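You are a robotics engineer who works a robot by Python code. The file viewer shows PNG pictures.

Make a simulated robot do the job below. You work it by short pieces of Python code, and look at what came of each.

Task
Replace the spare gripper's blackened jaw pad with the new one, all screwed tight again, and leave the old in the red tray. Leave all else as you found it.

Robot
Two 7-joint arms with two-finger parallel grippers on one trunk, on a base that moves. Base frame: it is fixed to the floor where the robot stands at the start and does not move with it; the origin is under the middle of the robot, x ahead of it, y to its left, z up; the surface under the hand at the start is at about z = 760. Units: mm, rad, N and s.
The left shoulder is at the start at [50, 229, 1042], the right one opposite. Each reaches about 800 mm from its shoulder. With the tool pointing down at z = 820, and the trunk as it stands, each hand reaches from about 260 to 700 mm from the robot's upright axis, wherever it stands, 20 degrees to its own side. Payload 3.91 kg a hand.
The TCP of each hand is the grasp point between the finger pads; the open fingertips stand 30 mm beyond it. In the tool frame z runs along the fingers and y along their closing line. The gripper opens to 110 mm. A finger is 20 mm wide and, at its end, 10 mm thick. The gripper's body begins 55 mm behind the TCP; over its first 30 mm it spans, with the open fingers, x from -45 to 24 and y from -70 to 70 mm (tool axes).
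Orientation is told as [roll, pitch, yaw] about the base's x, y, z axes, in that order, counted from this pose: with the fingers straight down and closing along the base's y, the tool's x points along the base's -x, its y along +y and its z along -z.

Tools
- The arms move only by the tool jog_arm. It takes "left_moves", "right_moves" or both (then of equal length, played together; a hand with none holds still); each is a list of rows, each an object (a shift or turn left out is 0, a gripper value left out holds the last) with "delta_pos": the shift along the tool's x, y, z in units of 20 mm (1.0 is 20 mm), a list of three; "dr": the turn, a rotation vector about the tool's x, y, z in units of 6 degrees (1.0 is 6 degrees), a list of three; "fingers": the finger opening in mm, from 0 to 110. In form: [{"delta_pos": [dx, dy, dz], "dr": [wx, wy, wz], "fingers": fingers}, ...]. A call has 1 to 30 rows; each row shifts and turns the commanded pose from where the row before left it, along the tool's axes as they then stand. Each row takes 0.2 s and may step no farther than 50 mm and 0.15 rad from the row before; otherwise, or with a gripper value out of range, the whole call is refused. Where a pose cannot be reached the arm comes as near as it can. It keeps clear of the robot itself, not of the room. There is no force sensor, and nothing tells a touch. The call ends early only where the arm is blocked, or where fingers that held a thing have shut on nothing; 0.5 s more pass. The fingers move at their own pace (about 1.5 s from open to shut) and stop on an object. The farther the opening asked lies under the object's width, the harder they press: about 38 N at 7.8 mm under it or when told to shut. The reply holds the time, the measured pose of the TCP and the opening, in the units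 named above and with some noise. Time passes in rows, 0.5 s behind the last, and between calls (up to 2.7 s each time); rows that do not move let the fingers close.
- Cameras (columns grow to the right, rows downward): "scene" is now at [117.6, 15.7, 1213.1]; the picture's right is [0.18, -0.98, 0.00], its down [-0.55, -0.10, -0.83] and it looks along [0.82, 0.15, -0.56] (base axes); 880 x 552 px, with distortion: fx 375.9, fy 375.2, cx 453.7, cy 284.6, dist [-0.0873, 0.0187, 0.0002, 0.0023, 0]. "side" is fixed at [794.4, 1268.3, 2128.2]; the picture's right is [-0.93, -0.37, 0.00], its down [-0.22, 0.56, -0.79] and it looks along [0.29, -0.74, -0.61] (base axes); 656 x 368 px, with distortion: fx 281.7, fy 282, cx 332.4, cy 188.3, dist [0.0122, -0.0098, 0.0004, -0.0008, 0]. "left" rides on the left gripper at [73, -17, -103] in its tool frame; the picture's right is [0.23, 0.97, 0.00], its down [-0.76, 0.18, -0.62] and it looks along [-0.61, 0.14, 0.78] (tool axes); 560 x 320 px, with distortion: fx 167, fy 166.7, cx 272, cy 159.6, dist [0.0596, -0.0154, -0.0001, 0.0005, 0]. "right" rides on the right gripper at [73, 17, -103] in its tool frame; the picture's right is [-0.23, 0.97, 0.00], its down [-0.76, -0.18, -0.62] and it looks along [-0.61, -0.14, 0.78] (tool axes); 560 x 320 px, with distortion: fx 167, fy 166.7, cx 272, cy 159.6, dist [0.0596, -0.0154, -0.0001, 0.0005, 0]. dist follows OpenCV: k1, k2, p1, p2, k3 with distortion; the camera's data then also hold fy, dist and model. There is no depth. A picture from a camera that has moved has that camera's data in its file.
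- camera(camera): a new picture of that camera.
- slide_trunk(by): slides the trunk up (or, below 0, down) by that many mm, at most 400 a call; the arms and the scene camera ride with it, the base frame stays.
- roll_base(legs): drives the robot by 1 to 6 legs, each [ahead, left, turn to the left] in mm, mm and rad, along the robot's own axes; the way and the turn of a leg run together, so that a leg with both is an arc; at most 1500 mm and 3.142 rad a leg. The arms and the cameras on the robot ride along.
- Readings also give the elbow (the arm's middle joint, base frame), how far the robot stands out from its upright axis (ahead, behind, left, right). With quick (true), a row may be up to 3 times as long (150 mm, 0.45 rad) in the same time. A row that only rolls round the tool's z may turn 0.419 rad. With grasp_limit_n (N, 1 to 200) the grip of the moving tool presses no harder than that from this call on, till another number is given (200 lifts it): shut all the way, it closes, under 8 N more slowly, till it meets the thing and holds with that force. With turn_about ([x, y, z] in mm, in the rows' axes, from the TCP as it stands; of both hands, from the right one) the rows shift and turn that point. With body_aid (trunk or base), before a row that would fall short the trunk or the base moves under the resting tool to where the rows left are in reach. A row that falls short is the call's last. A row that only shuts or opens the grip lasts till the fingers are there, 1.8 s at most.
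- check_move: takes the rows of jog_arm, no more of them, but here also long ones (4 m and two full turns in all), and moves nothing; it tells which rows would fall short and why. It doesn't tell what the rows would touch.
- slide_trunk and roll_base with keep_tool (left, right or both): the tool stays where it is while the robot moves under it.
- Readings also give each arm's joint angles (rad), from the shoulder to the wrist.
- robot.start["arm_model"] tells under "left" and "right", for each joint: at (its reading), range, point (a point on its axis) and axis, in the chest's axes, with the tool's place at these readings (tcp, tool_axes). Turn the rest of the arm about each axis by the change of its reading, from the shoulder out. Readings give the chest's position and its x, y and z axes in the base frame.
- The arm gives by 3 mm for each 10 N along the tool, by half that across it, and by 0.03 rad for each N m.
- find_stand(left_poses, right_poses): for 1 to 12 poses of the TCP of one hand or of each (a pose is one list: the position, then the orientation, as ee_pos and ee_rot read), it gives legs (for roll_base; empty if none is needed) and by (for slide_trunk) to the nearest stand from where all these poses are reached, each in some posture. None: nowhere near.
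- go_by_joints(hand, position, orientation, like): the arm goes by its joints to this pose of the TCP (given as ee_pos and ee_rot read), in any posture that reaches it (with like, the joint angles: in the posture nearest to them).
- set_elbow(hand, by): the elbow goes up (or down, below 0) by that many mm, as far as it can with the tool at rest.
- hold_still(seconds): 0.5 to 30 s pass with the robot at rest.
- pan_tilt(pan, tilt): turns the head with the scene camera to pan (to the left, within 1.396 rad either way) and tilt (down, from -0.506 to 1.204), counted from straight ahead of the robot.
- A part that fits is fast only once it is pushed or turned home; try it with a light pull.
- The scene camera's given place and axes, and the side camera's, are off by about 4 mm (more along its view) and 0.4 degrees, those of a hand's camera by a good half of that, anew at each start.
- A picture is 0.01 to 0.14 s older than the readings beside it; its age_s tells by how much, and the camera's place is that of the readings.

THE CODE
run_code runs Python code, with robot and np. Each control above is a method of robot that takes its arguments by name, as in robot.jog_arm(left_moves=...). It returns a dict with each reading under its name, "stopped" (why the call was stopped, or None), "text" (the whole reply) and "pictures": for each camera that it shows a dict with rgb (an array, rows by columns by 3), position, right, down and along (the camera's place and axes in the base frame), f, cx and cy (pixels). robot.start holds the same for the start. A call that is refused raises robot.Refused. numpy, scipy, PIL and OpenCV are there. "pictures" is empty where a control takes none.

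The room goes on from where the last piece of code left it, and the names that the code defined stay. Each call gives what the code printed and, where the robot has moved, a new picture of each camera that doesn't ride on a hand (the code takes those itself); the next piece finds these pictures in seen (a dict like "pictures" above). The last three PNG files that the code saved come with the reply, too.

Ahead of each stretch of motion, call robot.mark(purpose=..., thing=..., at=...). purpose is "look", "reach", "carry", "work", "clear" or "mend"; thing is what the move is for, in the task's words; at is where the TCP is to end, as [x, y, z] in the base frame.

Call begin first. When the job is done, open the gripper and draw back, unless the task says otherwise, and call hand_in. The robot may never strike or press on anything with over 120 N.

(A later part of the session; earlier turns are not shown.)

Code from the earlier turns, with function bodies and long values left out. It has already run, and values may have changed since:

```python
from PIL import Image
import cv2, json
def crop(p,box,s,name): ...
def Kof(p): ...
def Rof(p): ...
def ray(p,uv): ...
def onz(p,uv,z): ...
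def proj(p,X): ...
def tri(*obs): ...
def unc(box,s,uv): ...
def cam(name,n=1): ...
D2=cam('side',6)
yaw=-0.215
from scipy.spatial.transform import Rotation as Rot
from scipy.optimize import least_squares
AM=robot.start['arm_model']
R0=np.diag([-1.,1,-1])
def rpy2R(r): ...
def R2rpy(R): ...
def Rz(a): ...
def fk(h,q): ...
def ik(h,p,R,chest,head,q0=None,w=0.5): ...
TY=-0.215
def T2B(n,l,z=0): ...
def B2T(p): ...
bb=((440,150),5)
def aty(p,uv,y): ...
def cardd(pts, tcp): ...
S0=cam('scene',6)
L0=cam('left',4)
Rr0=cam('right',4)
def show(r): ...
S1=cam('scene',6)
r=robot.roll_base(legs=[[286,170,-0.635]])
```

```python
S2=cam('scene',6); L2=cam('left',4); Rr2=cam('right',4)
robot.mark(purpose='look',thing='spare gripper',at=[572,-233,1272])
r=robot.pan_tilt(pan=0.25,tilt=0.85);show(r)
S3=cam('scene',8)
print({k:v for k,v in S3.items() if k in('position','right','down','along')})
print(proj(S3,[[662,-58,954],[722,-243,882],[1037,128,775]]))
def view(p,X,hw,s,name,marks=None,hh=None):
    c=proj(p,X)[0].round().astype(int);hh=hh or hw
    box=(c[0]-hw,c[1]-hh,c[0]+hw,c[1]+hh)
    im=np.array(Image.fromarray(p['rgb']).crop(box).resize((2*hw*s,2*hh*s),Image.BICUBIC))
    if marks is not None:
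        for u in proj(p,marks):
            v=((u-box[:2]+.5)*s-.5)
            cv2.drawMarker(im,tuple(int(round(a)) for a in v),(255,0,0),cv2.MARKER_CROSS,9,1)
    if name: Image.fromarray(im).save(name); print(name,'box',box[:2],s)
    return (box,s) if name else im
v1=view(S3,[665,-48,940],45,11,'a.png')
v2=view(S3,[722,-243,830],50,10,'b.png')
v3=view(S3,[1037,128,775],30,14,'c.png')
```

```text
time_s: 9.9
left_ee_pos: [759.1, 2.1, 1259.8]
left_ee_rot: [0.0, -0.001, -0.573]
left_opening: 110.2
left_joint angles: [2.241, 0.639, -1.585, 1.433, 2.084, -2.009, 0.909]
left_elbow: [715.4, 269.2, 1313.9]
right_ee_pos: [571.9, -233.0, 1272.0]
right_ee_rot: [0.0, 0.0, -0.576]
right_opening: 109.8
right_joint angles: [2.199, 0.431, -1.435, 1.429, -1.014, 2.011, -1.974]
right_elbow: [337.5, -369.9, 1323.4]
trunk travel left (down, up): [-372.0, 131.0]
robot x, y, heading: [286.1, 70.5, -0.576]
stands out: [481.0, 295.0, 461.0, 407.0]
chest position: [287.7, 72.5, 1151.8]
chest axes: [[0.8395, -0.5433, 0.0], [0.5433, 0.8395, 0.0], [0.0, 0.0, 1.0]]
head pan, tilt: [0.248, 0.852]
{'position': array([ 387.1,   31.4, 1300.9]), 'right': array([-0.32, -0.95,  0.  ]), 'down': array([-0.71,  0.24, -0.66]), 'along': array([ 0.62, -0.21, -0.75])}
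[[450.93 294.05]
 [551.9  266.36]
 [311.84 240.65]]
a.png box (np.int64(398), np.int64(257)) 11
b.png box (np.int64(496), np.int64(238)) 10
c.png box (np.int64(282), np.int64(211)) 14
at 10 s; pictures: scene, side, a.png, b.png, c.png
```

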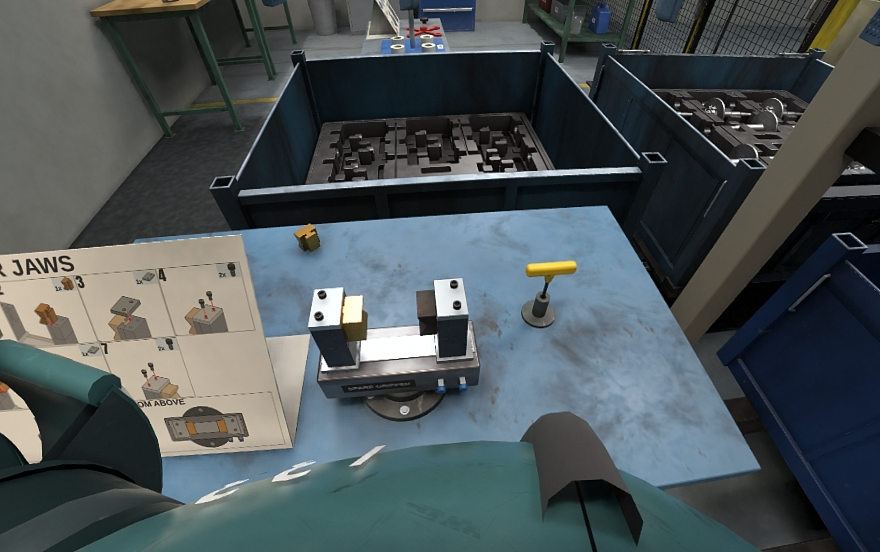

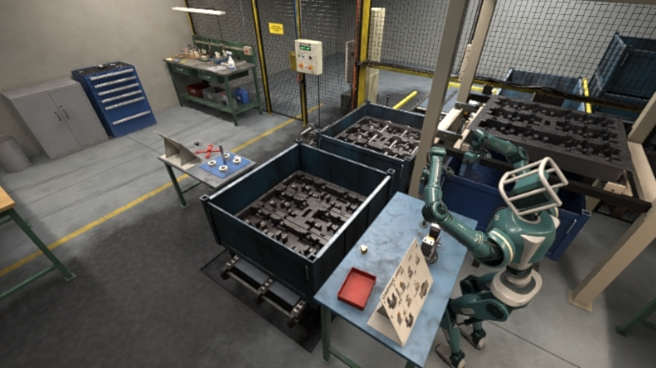

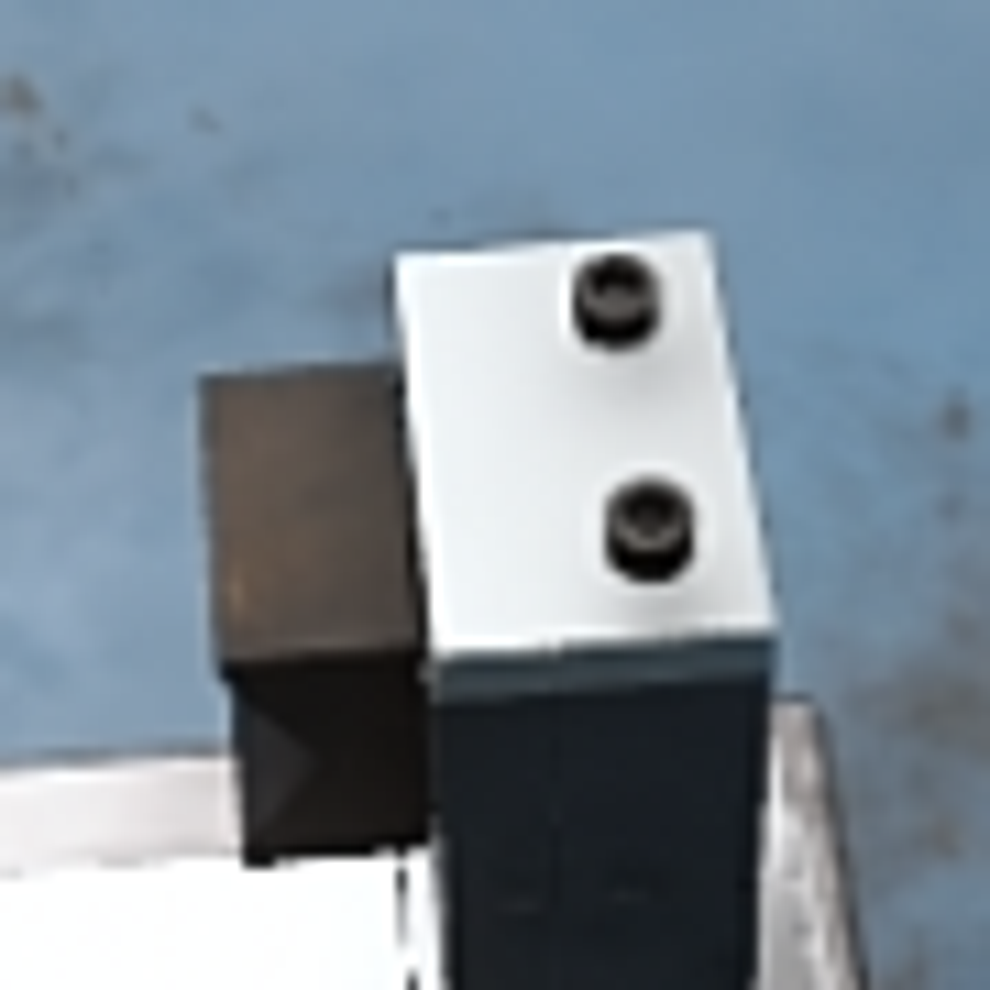

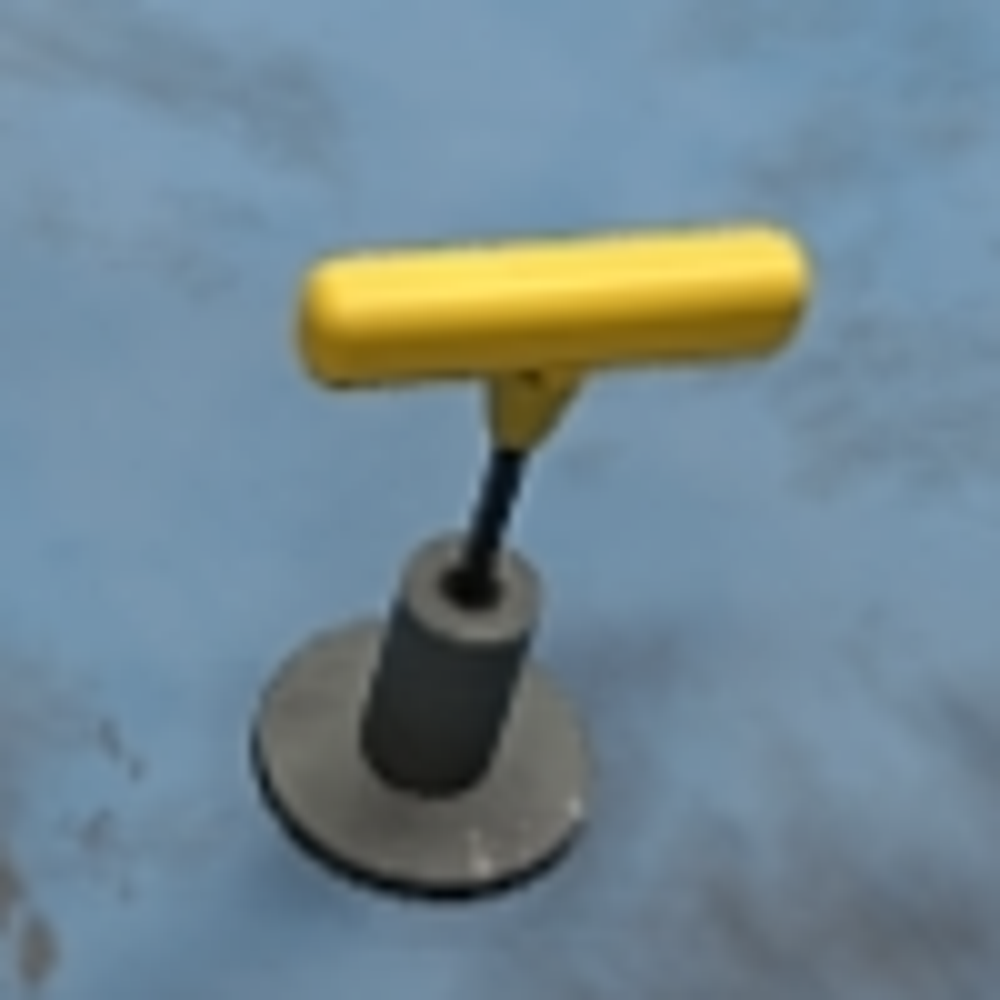

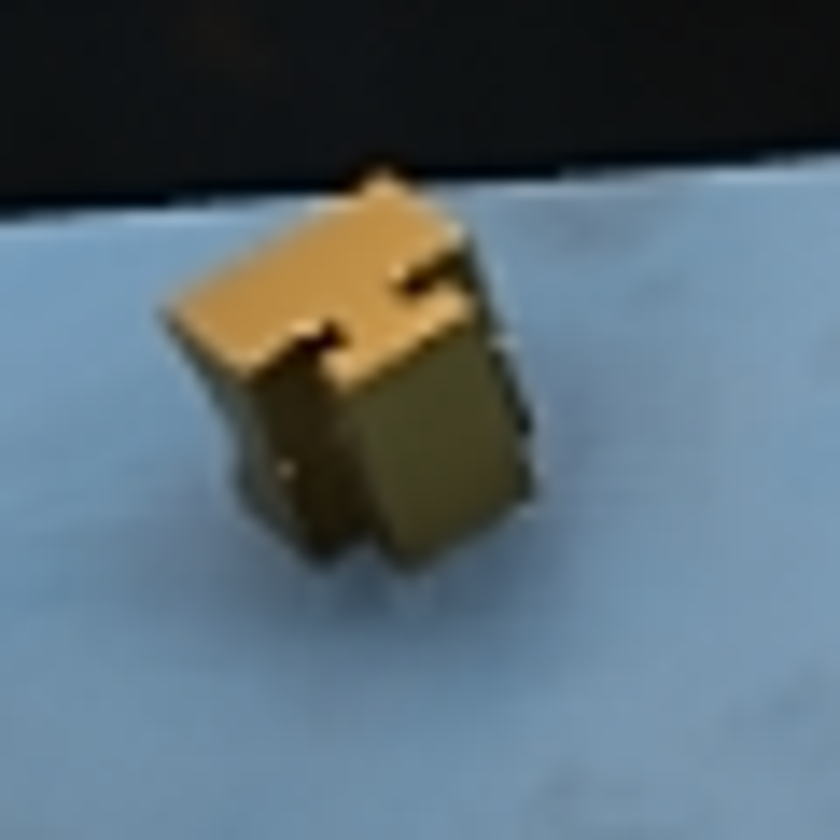

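```python
np.set_printoptions(precision=4)
for p in (S0,S1,S2,S3): print(p['position'],p['right'],p['along'])
for p in (Rr0,Rr2,L0,L2): print(p['position'],p['right'],p['along'])
a=[robot.camera(camera='right')['pictures']['right'] for i in range(3)]
print([x['position'] for x in a])
np.set_printoptions(precision=2)
def multi(ps,X,hw,s,name,marks=None,hh=None):
    ims=[view(p,X,hw,s,None,marks,hh) for p in ps]
    Image.fromarray(np.hstack(ims)).save(name)
    bx=[tuple(int(a) for a in (proj(p,X)[0].round()-[hw,hh or hw])) for p in ps];print(name,bx,s,'w',2*hw*s);return bx
m1=multi([S0,S1,S2],[665,-48,945],34,8,'a.png')
m2=multi([S0,S1,S2],[722,-243,825],34,8,'b.png',hh=46)
m3=multi([S0,S1,S3],[690,78,945],34,8,'c.png')
```

```text
[ 117.6   15.7 1213.1] [ 0.1756 -0.9845  0.    ] [ 0.8176  0.1458 -0.5571]
[ 117.8   15.8 1322.9] [ 0.1756 -0.9845  0.    ] [ 0.8174  0.1458 -0.5573]
[ 395.    21.9 1323. ] [-0.3874 -0.9219  0.    ] [ 0.7656 -0.3218 -0.5571]
[ 387.1   31.4 1300.9] [-0.3202 -0.9473  0.    ] [ 0.6246 -0.2111 -0.7519]
[ 329.9  -85.  1263.4] [0.2286 0.9735 0.0008] [ 0.607  -0.1419 -0.782 ]
[ 519.1 -178.1 1373. ] [ 0.7212  0.6928 -0.0005] [ 0.4314 -0.4496 -0.7821]
[ 357.8  180.3 1250.8] [-0.2281  0.9736  0.0007] [ 0.6077  0.143  -0.7813]
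[ 687.8   28.5 1363.1] [ 0.3364  0.9417 -0.0001] [ 0.5878 -0.21   -0.7814]
[array([ 519.2, -178.1, 1373. ]), array([ 519.2, -178.1, 1373. ]), array([ 519.2, -178.1, 1373. ])]
a.png [(521, 205), (511, 262), (386, 386)] 8 w 544
b.png [(617, 247), (601, 292), (491, 353)] 8 w 544
c.png [(443, 192), (441, 247), (302, 276)] 8 w 544
at 10 s; pictures: a.png, b.png, c.png
```

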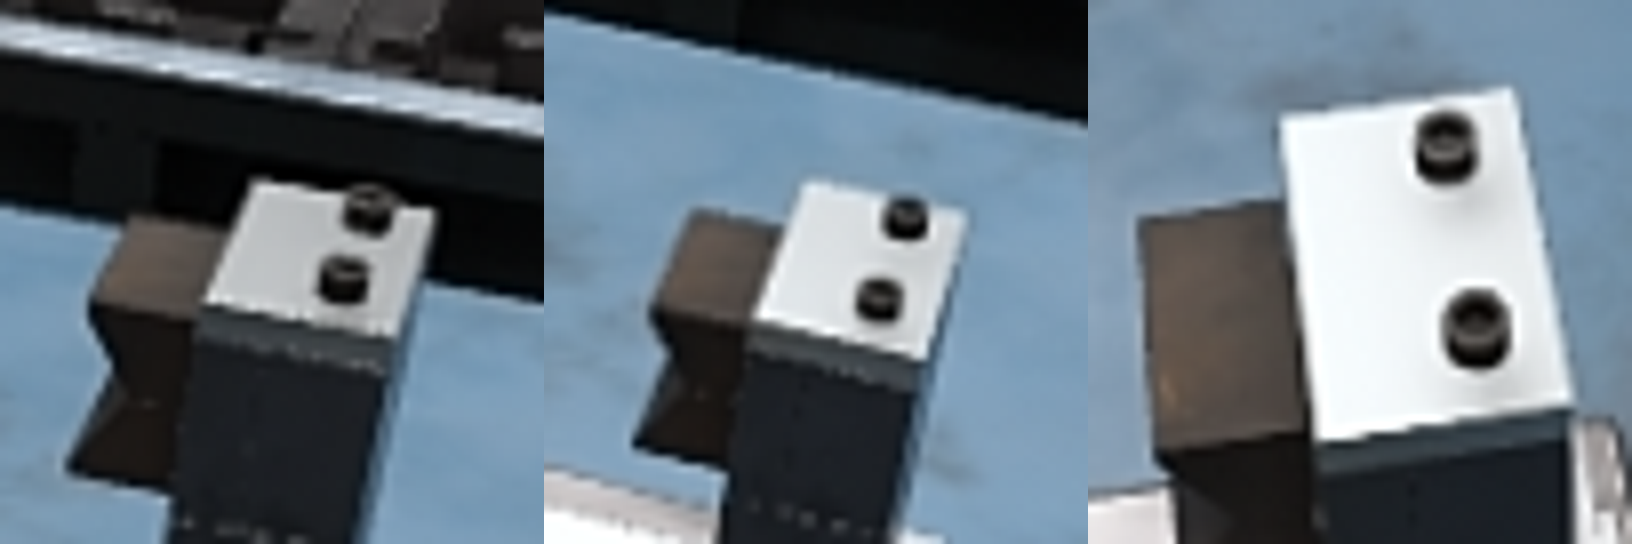

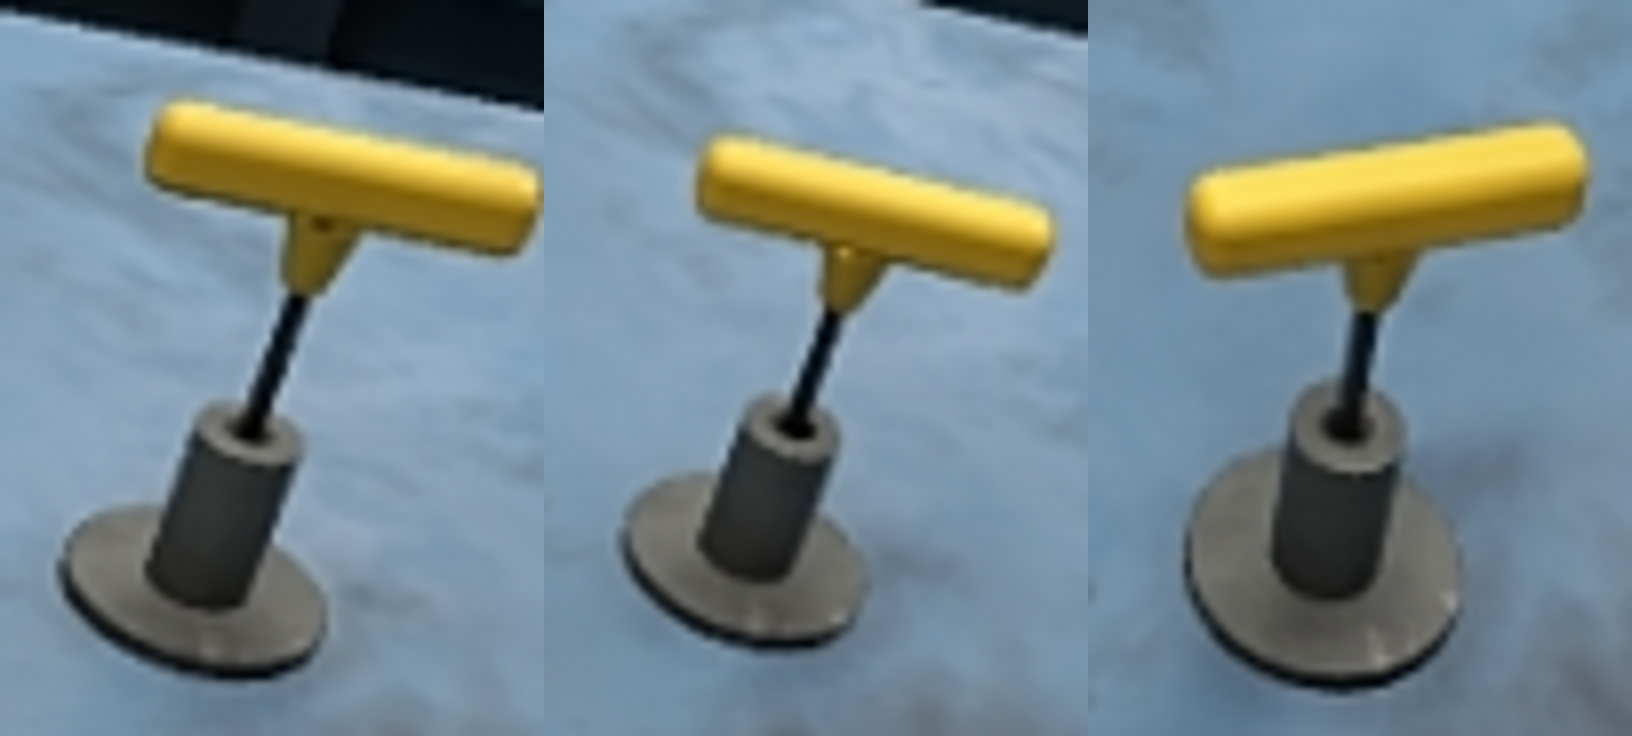

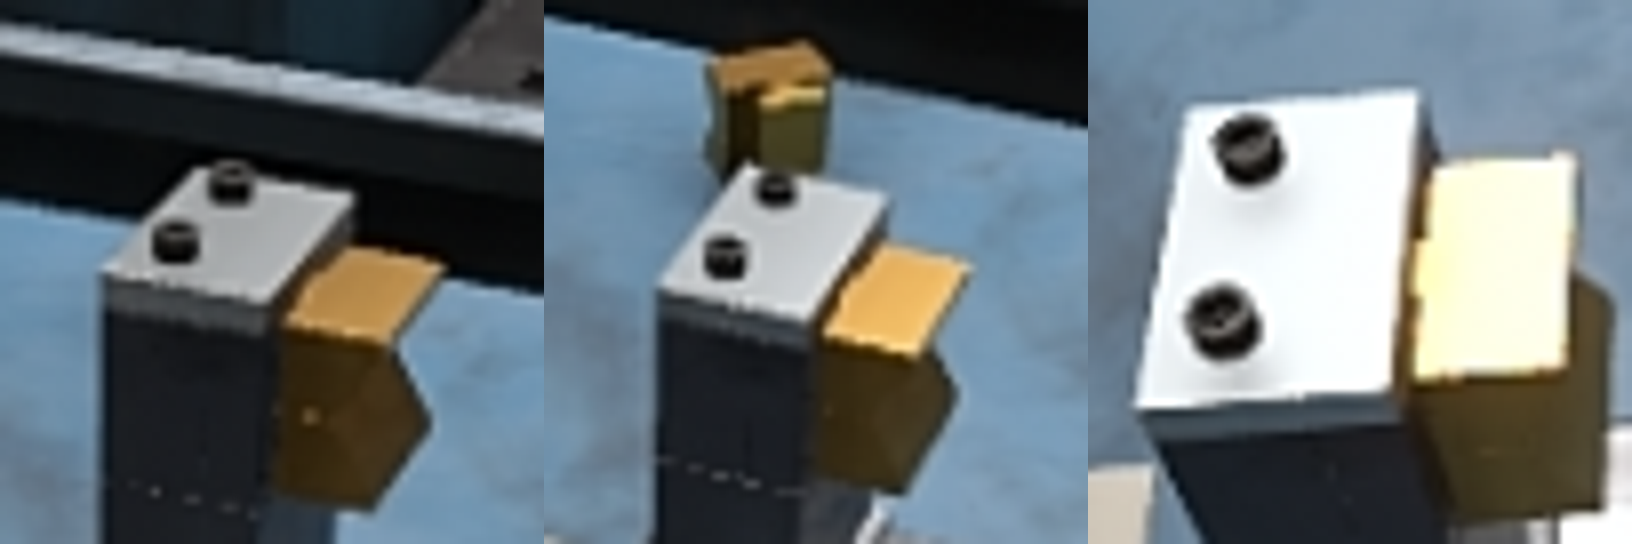

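```python
SV=[S0,S1,S2,S3]
def mm(m,i,uv,s=8,w=544): return unc(m[i],s,(uv[0]-i*w,uv[1]))
u3=lambda uv:unc(v1[0],v1[1],uv); k3=lambda uv:unc(v2[0],v2[1],uv)
HP={}
for nm,a,b,c,d in [('pFL',(252,181),(805,181),(1281,121),(395,255)),('pFR',(438,210),(967,212),(1514,87),(708,232)),('pNR',(396,338),(924,361),(1574,406),(776,630)),('pNL',(202,302),(753,319),(1317,444),(434,658)),
  ('sF',(369,201),(906,211),(1445,137),(615,290)),('sN',(345,270),(880,293),(1477,316),(650,516)),
  ('oFL',(130,214),(692,209),(1138,218),(198,375)),('oNL',(88,302),(647,305),(1157,452),(220,665))]:
    HP[nm]={0:mm(m1,0,a),1:mm(m1,1,b),2:mm(m1,2,c),3:u3(d)}
for nm,a,b,c,d in [('kH',(344,177),(876,212),(1387,199),(555,305)),('kN',(298,290),(835,308),(1366,304),(513,442)),('kS',(249,433),(793,424),(1347,424),(471,589)),('kB',(195,585),(746,555),(1327,562),(425,750))]:
    HP[nm]={0:mm(m2,0,a),1:mm(m2,1,b),2:mm(m2,2,c),3:k3(d)}
for nm,a,b,d in [('lFL',(195,168),(747,164),(1185,105)),('lFR',(356,193),(888,192),(1418,89)),('lNR',(268,304),(811,321),(1392,391)),('lNL',(101,273),(659,287),(1137,409))]:
    HP[nm]={0:mm(m3,0,a),1:mm(m3,1,b),3:mm(m3,2,d)}
for k,o in HP.items():
    X,e=tri(*[(SV[i],uv) for i,uv in o.items()]);print(k,X,np.array(e))
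sift=cv2.SIFT_create(contrastThreshold=0.015)
F=[sift.detectAndCompute(cv2.cvtColor(p['rgb'],cv2.COLOR_RGB2GRAY),None) for p in SV]
MT=[]
for i in range(4):
  for j in range(i+1,4):
    n=0
    for a,b in cv2.BFMatcher().knnMatch(F[i][1],F[j][1],k=2):
        if a.distance<.7*b.distance:
            ua=np.array(F[i][0][a.queryIdx].pt)-.25;ub=np.array(F[j][0][a.trainIdx].pt)-.25
            X,e=tri((SV[i],ua),(SV[j],ub));dist=(X-SV[i]['position'])@SV[i]['along']
            if dist>300 and e[0]/dist<0.01: MT.append((i,j,ua,ub));n+=1
    print(i,j,n)
def corr(p,e):
    q=dict(p);R=Rof(p);q['position']=p['position']+R.T@e[:3];R2=Rot.from_rotvec(e[3:6]).as_matrix()@R
    q['right'],q['down'],q['along']=R2;return q
def nrm(p,uv):
    o,d=ray(p,uv);return Rof(p)@d
MI=np.array([(i,j) for i,j,_,_ in MT]);NA=np.array([nrm(SV[i],a) for i,j,a,b in MT]);NB=np.array([nrm(SV[j],b) for i,j,a,b in MT])
def epi(C):
    Rs=np.array([Rof(c) for c in C]);Os=np.array([c['position'] for c in C])
    da=np.einsum('nji,nj->ni',Rs[MI[:,0]],NA);db=np.einsum('nji,nj->ni',Rs[MI[:,1]],NB);t=Os[MI[:,1]]-Os[MI[:,0]]
    na=np.cross(t,da);nb=np.cross(t,db)
    return 376*(na*db).sum(1)/np.sqrt((na**2).sum(1)+(nb**2).sum(1))
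def res(e):
    C=[corr(p,e) for p in SV];out=[epi(C)/.25]
    for k,o in HP.items():
        X,_=tri(*[(C[i],uv) for i,uv in o.items()])
        for i,uv in o.items(): out.append((proj(C[i],X)[0]-uv)/.3)
    return np.concatenate(out+[e[:3]/3,e[3:]/.005])
s=least_squares(res,np.zeros(6),loss='cauchy',f_scale=2,x_scale=[1,1,1,.002,.002,.002]);ES=s.x
print(ES[:3],ES[3:]*1000,np.sqrt(np.diag(np.linalg.inv(s.jac.T@s.jac)))*[1,1,1,1e3,1e3,1e3],np.median(abs(s.fun)))
C=[corr(p,ES) for p in SV];PT={}
for k,o in HP.items():
    X,e=tri(*[(C[i],uv) for i,uv in o.items()]);PT[k]=X;print(k,X,B2T(X),np.array(e))
```

```text
pFL [690.03 -43.9  953.68] [0.45 0.91 0.48 1.2 ]
pFR [681.75 -78.89 954.57] [0.78 0.8  0.43 0.59]
pNR [627.44 -66.97 953.02] [0.5  0.78 0.55 0.85]
pNL [635.29 -32.02 953.25] [0.26 0.38 0.65 0.77]
sF [673.08 -64.57 959.19] [0.37 0.83 0.17 0.64]
sN [642.16 -58.   958.73] [0.43 0.99 0.06 0.63]
oFL [687.27 -19.93 945.27] [0.61 0.99 0.42 0.81]
oNL [647.66 -11.49 945.12] [0.42 1.01 0.33 0.78]
kH [ 722.06 -242.03  877.56] [0.51 0.61 0.77 0.74]
kN [ 720.47 -239.93  848.51] [0.59 0.67 0.51 0.33]
kS [ 722.25 -241.12  808.16] [0.1  0.6  0.05 0.55]
kB [ 721.01 -240.63  763.47] [0.27 0.73 0.54 0.89]
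lFL [724.65 100.29 953.15] [0.63 0.81 0.47]
lFR [715.3   64.96 954.32] [0.53 0.9  0.38]
lNR [660.35  76.33 953.1 ] [0.16 0.31 0.28]
lNL [668.78 111.67 952.86] [0.4  0.58 0.2 ]
0 1 380
0 2 55
0 3 50
1 2 100
1 3 93
2 3 511
[0.93 2.58 3.95] [ 1.62 -4.36  3.57] [0.74 0.29 0.38 0.38 0.4  0.18] 0.47913144750460246
pFL [687.08 -46.6  951.68] [681.2  101.06 951.68] [0.51 0.33 0.25 0.41]
pFR [678.85 -81.3  952.73] [680.56  65.4  952.73] [0.5  0.25 0.06 0.31]
pNR [625.14 -69.45 951.09] [625.57  65.52 951.09] [0.14 0.17 0.09 0.14]
pNL [632.95 -34.78 951.15] [625.79 101.06 951.15] [0.1  0.23 0.15 0.07]
sF [670.32 -67.07 957.22] [669.2   77.48 957.22] [0.07 0.19 0.27 0.13]
sN [639.74 -60.53 956.71] [637.93  77.35 956.71] [0.18 0.38 0.41 0.17]
oFL [684.32 -22.87 943.24] [673.44 123.66 943.24] [0.31 0.45 0.11 0.25]
oNL [645.16 -14.46 943.01] [633.39 123.52 943.01] [0.25 0.64 0.32 0.14]
kH [ 718.2  -243.38  877.34] [753.59 -84.55 877.34] [0.28 0.46 0.59 0.09]
kN [ 716.46 -241.39  848.63] [751.47 -82.97 848.63] [0.35 0.4  0.45 0.57]
kS [ 718.   -242.68  808.79] [753.24 -83.91 808.79] [0.19 0.34 0.18 0.33]
kB [ 716.51 -242.33  764.7 ] [751.72 -83.89 764.7 ] [0.05 0.21 0.42 0.52]
lFL [720.13  96.29 951.16] [683.01 247.71 951.16] [0.4  0.47 0.1 ]
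lFR [710.99  61.36 952.42] [681.53 211.64 952.42] [0.38 0.34 0.1 ]
lNR [656.79  72.69 951.11] [626.16 211.14 951.11] [0.26 0.39 0.14]
lNL [665.05 107.64 950.77] [626.77 247.05 950.77] [0.03 0.32 0.3 ]
at 10 s; pictures: none, as the robot has not moved
```

```python
from scipy.spatial.transform import Slerp
from scipy.ndimage import map_coordinates, gaussian_filter1d
def camT(h):
    sg=1 if h=='right' else -1
    rt=np.array([-sg*0.2298,0.9732,0]);rt/=np.linalg.norm(rt)
    al=np.array([-0.6237*rt[1],-sg*0.6237*abs(rt[0]),0.7817]);al/=np.linalg.norm(al)
    return np.array([73.0,sg*17.2,-102.7]),np.array([rt,np.cross(al,rt),al])
def toolof(h,p):
    t,Rc=camT(h);R=Rof(p).T@Rc;return p['position']-R@t,R
def meas(h): return toolof(h,robot.camera(camera=h)['pictures'][h])
CMD={h:meas(h) for h in('left','right')};FING={'left':110,'right':110}
for h in CMD: print(h,CMD[h][0],R2rpy(CMD[h][1])*1000)
def dense(h,wps,blend):
    ps=[CMD[h][0]]+[np.array(w[0],float) for w in wps];Rs=[CMD[h][1]]+[w[1] for w in wps]
    L=[max(np.linalg.norm(ps[i+1]-ps[i]),330*Rot.from_matrix(Rs[i].T@Rs[i+1]).magnitude(),1e-3) for i in range(len(wps))]
    s=np.r_[0,np.cumsum(L)];t=np.linspace(0,s[-1],600)
    P_=np.array([np.interp(t,s,[p[k] for p in ps]) for k in range(3)]).T
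    if blend and len(wps)>1:
        E=np.r_[2*P_[0]-P_[:0:-1],P_,2*P_[-1]-P_[-2::-1]];P_=gaussian_filter1d(E,min(blend/(t[1]),140),axis=0)[599:1199]
    return t,P_,Slerp(s,Rot.from_matrix(np.array(Rs)))
def prof(n):
    w=np.minimum(np.minimum(np.arange(1,n+1),np.arange(n,0,-1))/2.5,1);return np.cumsum(w)/w.sum()
def nrows(L,step):
    n=1
    while np.diff(np.r_[0,prof(n)]).max()*L>step: n+=1
    return n
def torows(h,poses,fs=None):
    p,R=CMD[h];rows=[]
    for i,(p2,R2) in enumerate(poses):
        row={'delta_pos':[float(x) for x in R.T@(p2-p)/20],'dr':[float(x) for x in np.degrees(Rot.from_matrix(R.T@R2).as_rotvec())/6]}
        if fs is not None and fs[i] is not None: row['fingers']=float(fs[i])
        rows.append(row);p,R=p2,R2
    return rows
LOG=[]
def send(rows,ends,quiet=False,**kw):
    n=len(next(iter(rows.values())))
    for a in range(0,n,30):
        r=robot.jog_arm(**{h+'_moves':v[a:a+30] for h,v in rows.items()},**kw)
        if r['stopped']: break
    global LAST;LAST=r
    extra=[l for l in r['text'].split('\n') if l.split(':')[0] not in r]
    for h in rows:
        m=meas(h);LOG.append((h,r[h+'_ee_pos'],r[h+'_ee_rot'],m,ends[h]))
        CMD[h]=m if r['stopped'] else ends[h]
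        if not quiet or r['stopped']: print(h,'T',B2T(m[0]),'err',B2T(m[0]-ends[h][0]),'rerr(mrad)',1000*B2T(Rot.from_matrix(m[1]@ends[h][1].T).as_rotvec()),'yaw %.1f'%np.degrees(R2rpy(m[1])[2]-TY),'open',r[h+'_opening'],'q',r[h+'_joint angles'],'elbow',B2T(r[h+'_elbow']).round(),'chest z',r['chest position'][2],'t',r['time_s'])
    if r['stopped'] or extra: print('STOP',r['stopped'],extra)
    return r
def go(left=None,right=None,fl=None,fr=None,step=40,blend=15,check=False,n=None,**kw):
    W={h:w for h,w in(('left',left),('right',right)) if w};Dn={h:dense(h,w,blend) for h,w in W.items()}
    n=n or max(nrows(d[0][-1],step) for d in Dn.values());rows={};ends={}
    for h,(t,P_,sl) in Dn.items():
        u=np.minimum(prof(n)*t[-1],t[-1]);poses=[(np.array([np.interp(x,t,P_[:,k]) for k in range(3)]),sl(x).as_matrix()) for x in u]
        poses[-1]=(np.array(W[h][-1][0],float),W[h][-1][1])
        f=fl if h=='left' else fr
        rows[h]=torows(h,poses,[f]*n);ends[h]=poses[-1]
    if check:
        print(n,robot.check_move(**{h+'_moves':v[:30] for h,v in rows.items()})['text']);return
    return send(rows,ends,**kw)
def TP(n,l,z,yaw=0,pitch=0,roll=0): return (T2B(n,l,z),Rz(TY)@rpy2R(np.radians([roll,pitch,yaw])))
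# key handle fit
def samp(p,uv,ch=None):
    im=p['rgbf'] if ch is None else ch
    if im.ndim==2: return map_coordinates(im,[uv[...,1],uv[...,0]],order=1)
    return np.stack([map_coordinates(im[...,c],[uv[...,1],uv[...,0]],order=1) for c in range(3)],-1)
def rays(p,uvs):
    n=cv2.undistortPointsIter(np.array(uvs,float)[:,None],Kof(p),np.array(p['dist'],float),None,None,(3,100,1e-10))[:,0]
    d=np.c_[n,np.ones(len(n))]@Rof(p);return d/np.linalg.norm(d,axis=1)[:,None]
def yellow_contour(p,X,hw):
    c=proj(p,X)[0].round().astype(int);x0,y0=max(c[0]-hw,0),max(c[1]-hw,0);im=p['rgbf'][y0:c[1]+hw,x0:c[0]+hw]
    y=cv2.resize((im[...,0]-im[...,2]),None,fx=8,fy=8,interpolation=cv2.INTER_CUBIC)
    cs,_=cv2.findContours((y>22).astype(np.uint8),cv2.RETR_EXTERNAL,cv2.CHAIN_APPROX_NONE)
    k=max(cs,key=len)[::8,0];return (k+.5)/8-.5+[x0,y0]
def sdbox(P_,b,r):
    q=abs(P_)-(b-r);return np.linalg.norm(np.maximum(q,0),axis=-1)+np.minimum(q.max(-1),0)-r
def keyres(x,obs):
    R=Rz(TY)@Rot.from_euler('xyz',x[3:6]).as_matrix();out=[]
    for o,d in obs:
        t0=d@(x[:3]-o);P_=o+d[:,None]*(t0[:,None]+np.linspace(-45,45,181))[...,None]
        out.append(sdbox((P_-x[:3])@R,x[6:9],x[9]).min(1))
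    return np.concatenate(out)
KO=[(c['position'],rays(c,yellow_contour(c,PT['kH'],40))) for c in C]
s=least_squares(keyres,np.r_[PT['kH'],0,0,0,9,40,10,6],args=(KO,),loss='cauchy',f_scale=.4);KX=s.x
print(B2T(KX[:3]),np.degrees(KX[3:6]),KX[6:],np.median(abs(s.fun)))
def fakecam(h,pose):
    t,Rc=camT(h);q=dict(L0);q['position']=pose[0]+pose[1]@t;q['right'],q['down'],q['along']=Rc@pose[1].T;return q
for yw in(-10,-20,-30): print(proj(fakecam('left',TP(655,280,1005,yw)),[PT['sN'],PT['sF'],PT['sF']+[0,0,20],PT['sN']+[0,0,20]]).ravel())
go(left=[TP(670,285,1150,-20),TP(655,280,1005,-20)],right=[TP(753.6,-84.5,1020,-85),TP(753.6,-84.5,935,-90)],fl=64,fr=50,check=True)
```

```text
left [ 758.46    3.11 1260.44] [   0.04   -0.53 -574.98]
right [ 571.1  -232.15 1270.25] [  -0.34    0.78 -573.62]
[753.03 -83.81 877.98] [-0.24 12.81 -0.41] [ 8.34 39.83  9.91  6.78] 0.12635797634309887
[ 30.42  90.12  56.84 124.41  33.99 135.27   2.81  98.83]
[ 60.54 128.12  86.59 154.29  68.9  166.47  38.41 139.14]
[ 90.1  157.05 114.7  176.9  101.2  189.58  73.01 169.27]
14 every row is in reach
at 10 s; pictures: scene, side
```

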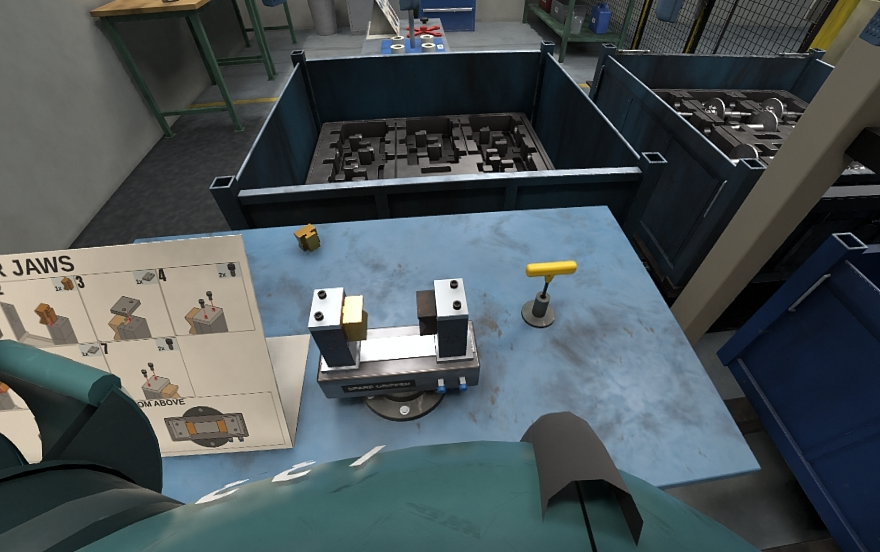

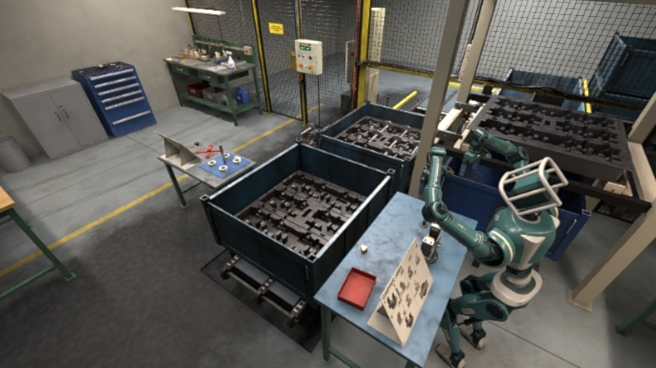

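```python
print(B2T(tri((C[0],(438,163)),(C[3],(242,236)),(C[2],(213,363)))[0]),B2T(tri((C[0],(406,329)),(C[3],(291,448)))[0]))
print(proj(fakecam('left',TP(635,278,1010,-20)),[PT['sN'],PT['sF'],PT['sF']+[0,0,20],PT['sN']+[0,0,20]]).ravel())
robot.mark(purpose='reach',thing='hex key',at=[float(x) for x in T2B(753,-83.8,882)])
r=go(left=[TP(650,278,1130,-20),TP(635,278,1010,-20)],right=[TP(753,-83.8,1020,-85),TP(753,-83.8,935,-90.4)],fl=64,fr=44)
S4=cam('scene',6);L4=cam('left',6);Rr4=cam('right',6)
crop(L4,(0,0,560,320),2.4,'a.png');crop(Rr4,(0,0,560,320),2.4,'b.png')
```

```text
[ 706.83  312.55 1023.69] [556.67 314.39 766.47]
[ 84.12 142.56 105.89 165.13  91.3  177.15  65.97 153.81]
left T [ 633.79  275.97 1008.86] err [-1.21 -2.03 -1.14] rerr(mrad) [-2.12  2.13 -2.  ] yaw -20.1 open 64.4 q [2.051, 1.311, -1.881, 2.426, 1.768, -1.581, 1.108] elbow [ 580.  575. 1192.] chest z 1151.4 t 13.2
right T [753.06 -85.1  934.61] err [ 0.06 -1.3  -0.39] rerr(mrad) [-3.11 -0.97 -4.68] yaw -90.7 open 43.8 q [1.77, 0.161, -1.99, 1.225, -1.246, 1.286, -0.941] elbow [ 507. -238. 1204.] chest z 1151.4 t 13.2
at 13 s; pictures: scene, side, a.png, b.png
```

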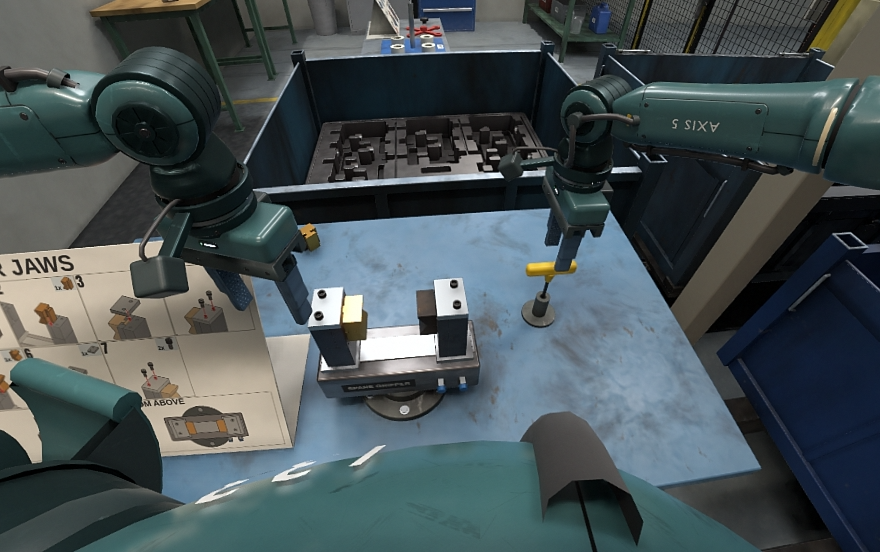

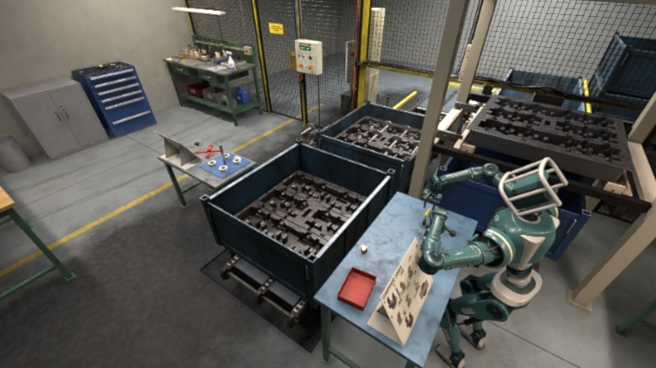

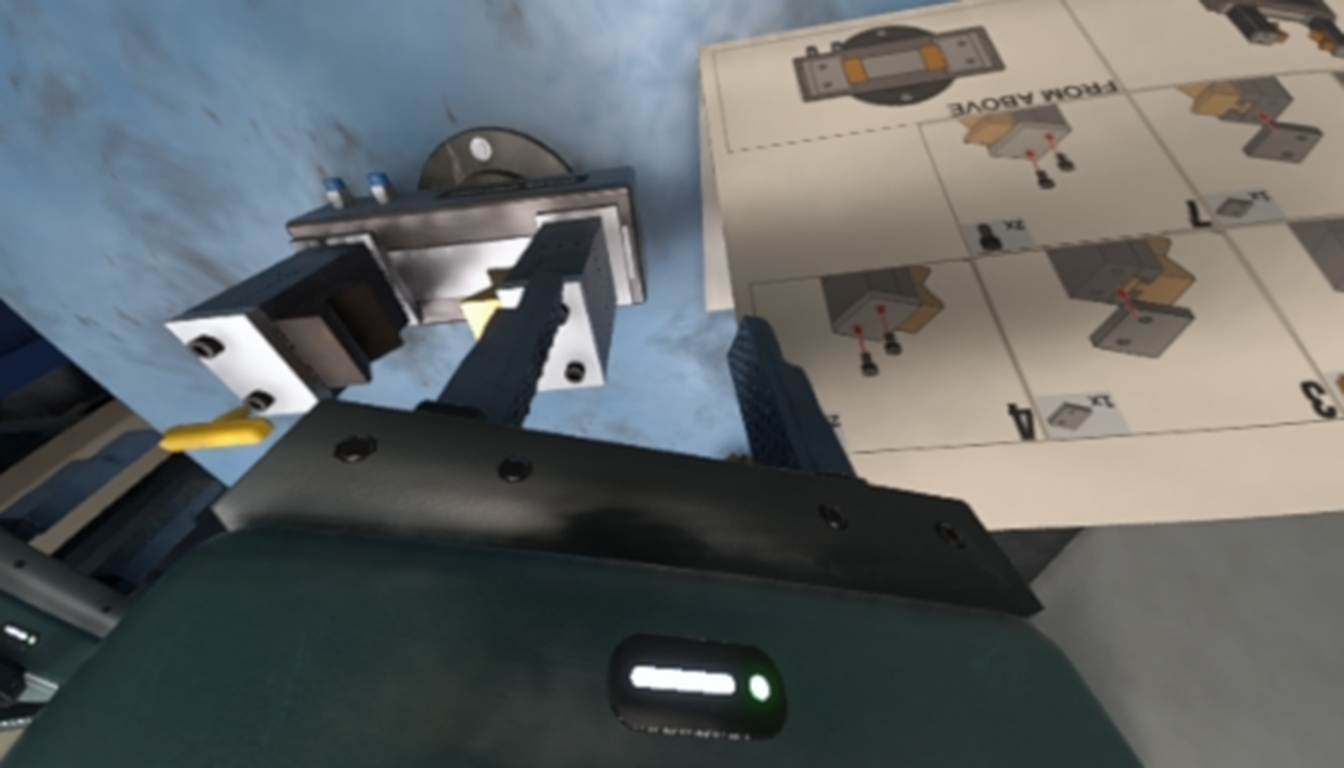

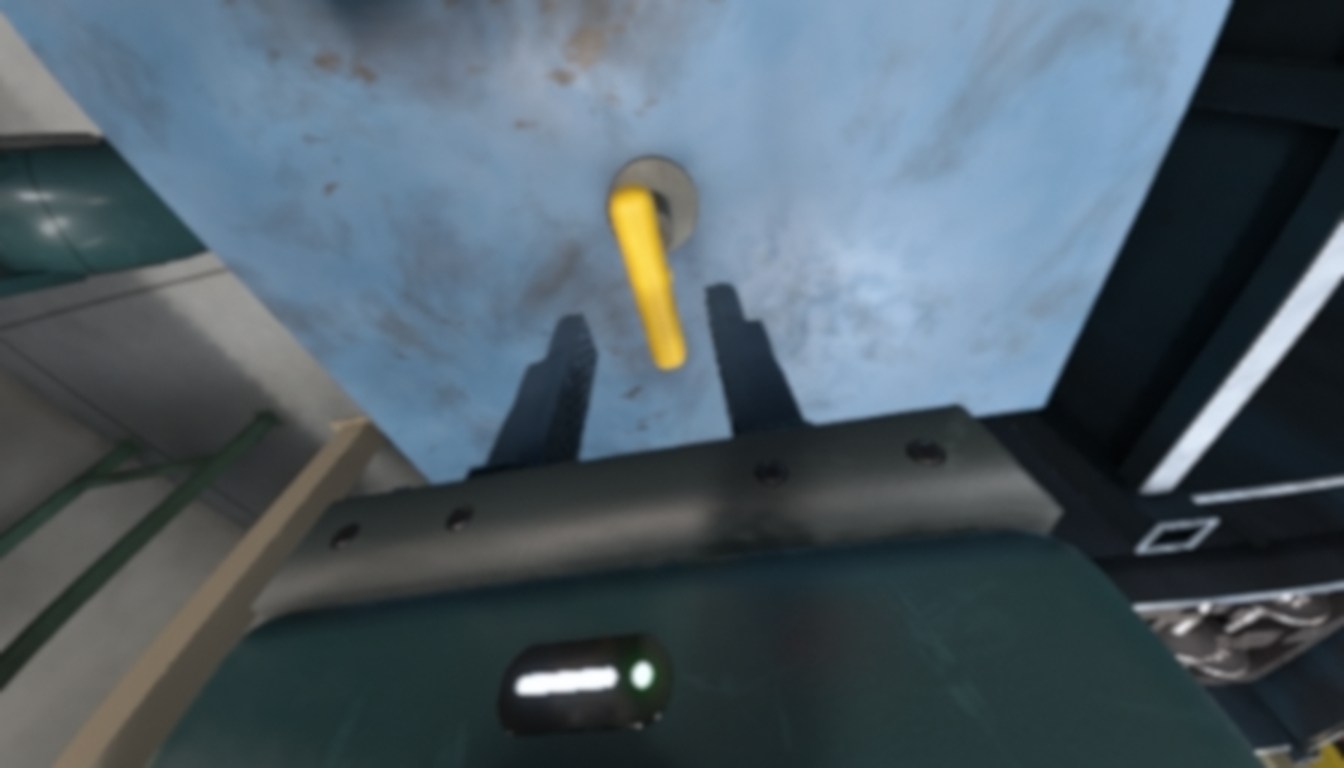

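```python
def boxl(c,R,lo,hi):
    V=np.array([[x,y,z] for x in(lo[0],hi[0]) for y in(lo[1],hi[1]) for z in(lo[2],hi[2])],float)@R.T+c
    return [(V[i],V[j]) for i in range(8) for j in range(i+1,8) if bin(i^j).count('1')==1]
def ov(p,X,hw,s,lines=(),marks=None,hh=None,gam=1.0):
    c=proj(p,X)[0].round().astype(int);hh=hh or hw;o=c-[hw,hh]
    M=np.array([[1/s,0,o[0]+.5/s-.5],[0,1/s,o[1]+.5/s-.5]])
    im=cv2.warpAffine(p['rgbf'],M,(2*hw*s,2*hh*s),flags=cv2.INTER_CUBIC|cv2.WARP_INVERSE_MAP)
    im=np.ascontiguousarray((255*(np.clip(im,0,255)/255)**gam).astype(np.uint8))
    f=lambda u:tuple(int(round(a*16)) for a in ((u-o+.5)*s-.5))
    for a,b in lines:
        u=proj(p,np.linspace(a,b,5))
        for k in range(4): cv2.line(im,f(u[k]),f(u[k+1]),(255,0,0),1,cv2.LINE_AA,4)
    if marks is not None:
        for u in proj(p,marks): cv2.circle(im,f(u),32,(0,255,0),-1,cv2.LINE_AA,4)
    print('origin',tuple(int(a) for a in o),'scale',s,'w',im.shape[1]);return im
def save(name,*ims):
    H=max(i.shape[0] for i in ims);Image.fromarray(np.hstack([np.pad(i,((0,H-i.shape[0]),(0,0),(0,0))) for i in ims])).save(name)
def fingl(pose,op): return boxl(*pose,(-10,op/2,0),(10,op/2+10,30))+boxl(*pose,(-10,-op/2-10,0),(10,-op/2,30))
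pr=toolof('right',Rr4);pl=toolof('left',L4);C4=corr(S4,ES)
kl=boxl(KX[:3],Rz(TY-.007),(-8,-40,-10),(8,40,10))
save('a.png',ov(C4,pr[0]-[0,0,25],40,9,fingl(pr,44),gam=.7),ov(C4,pl[0]-[0,0,10],60,6,fingl(pl,64.2),gam=.7))
save('b.png',ov(Rr4,pr[0]-[0,0,35],60,6,fingl(pr,44)+kl,gam=.7),ov(L4,pl[0]-[0,0,20],80,5,fingl(pl,64.2),[PT[k] for k in('lFL','lNL','lNR','lFR')],gam=.7))
save('c.png',ov(L4,PT['pNL'],60,9,[],[PT[k] for k in('pFL','pNL','pNR','pFR','sN','sF','oNL','oFL')],gam=.7))
```

```text
origin (516, 213) scale 9 w 720
origin (208, 236) scale 6 w 720
origin (212, 70) scale 6 w 720
origin (192, 59) scale 5 w 800
origin (44, 69) scale 9 w 1080
at 13 s; pictures: a.png, b.png, c.png
```

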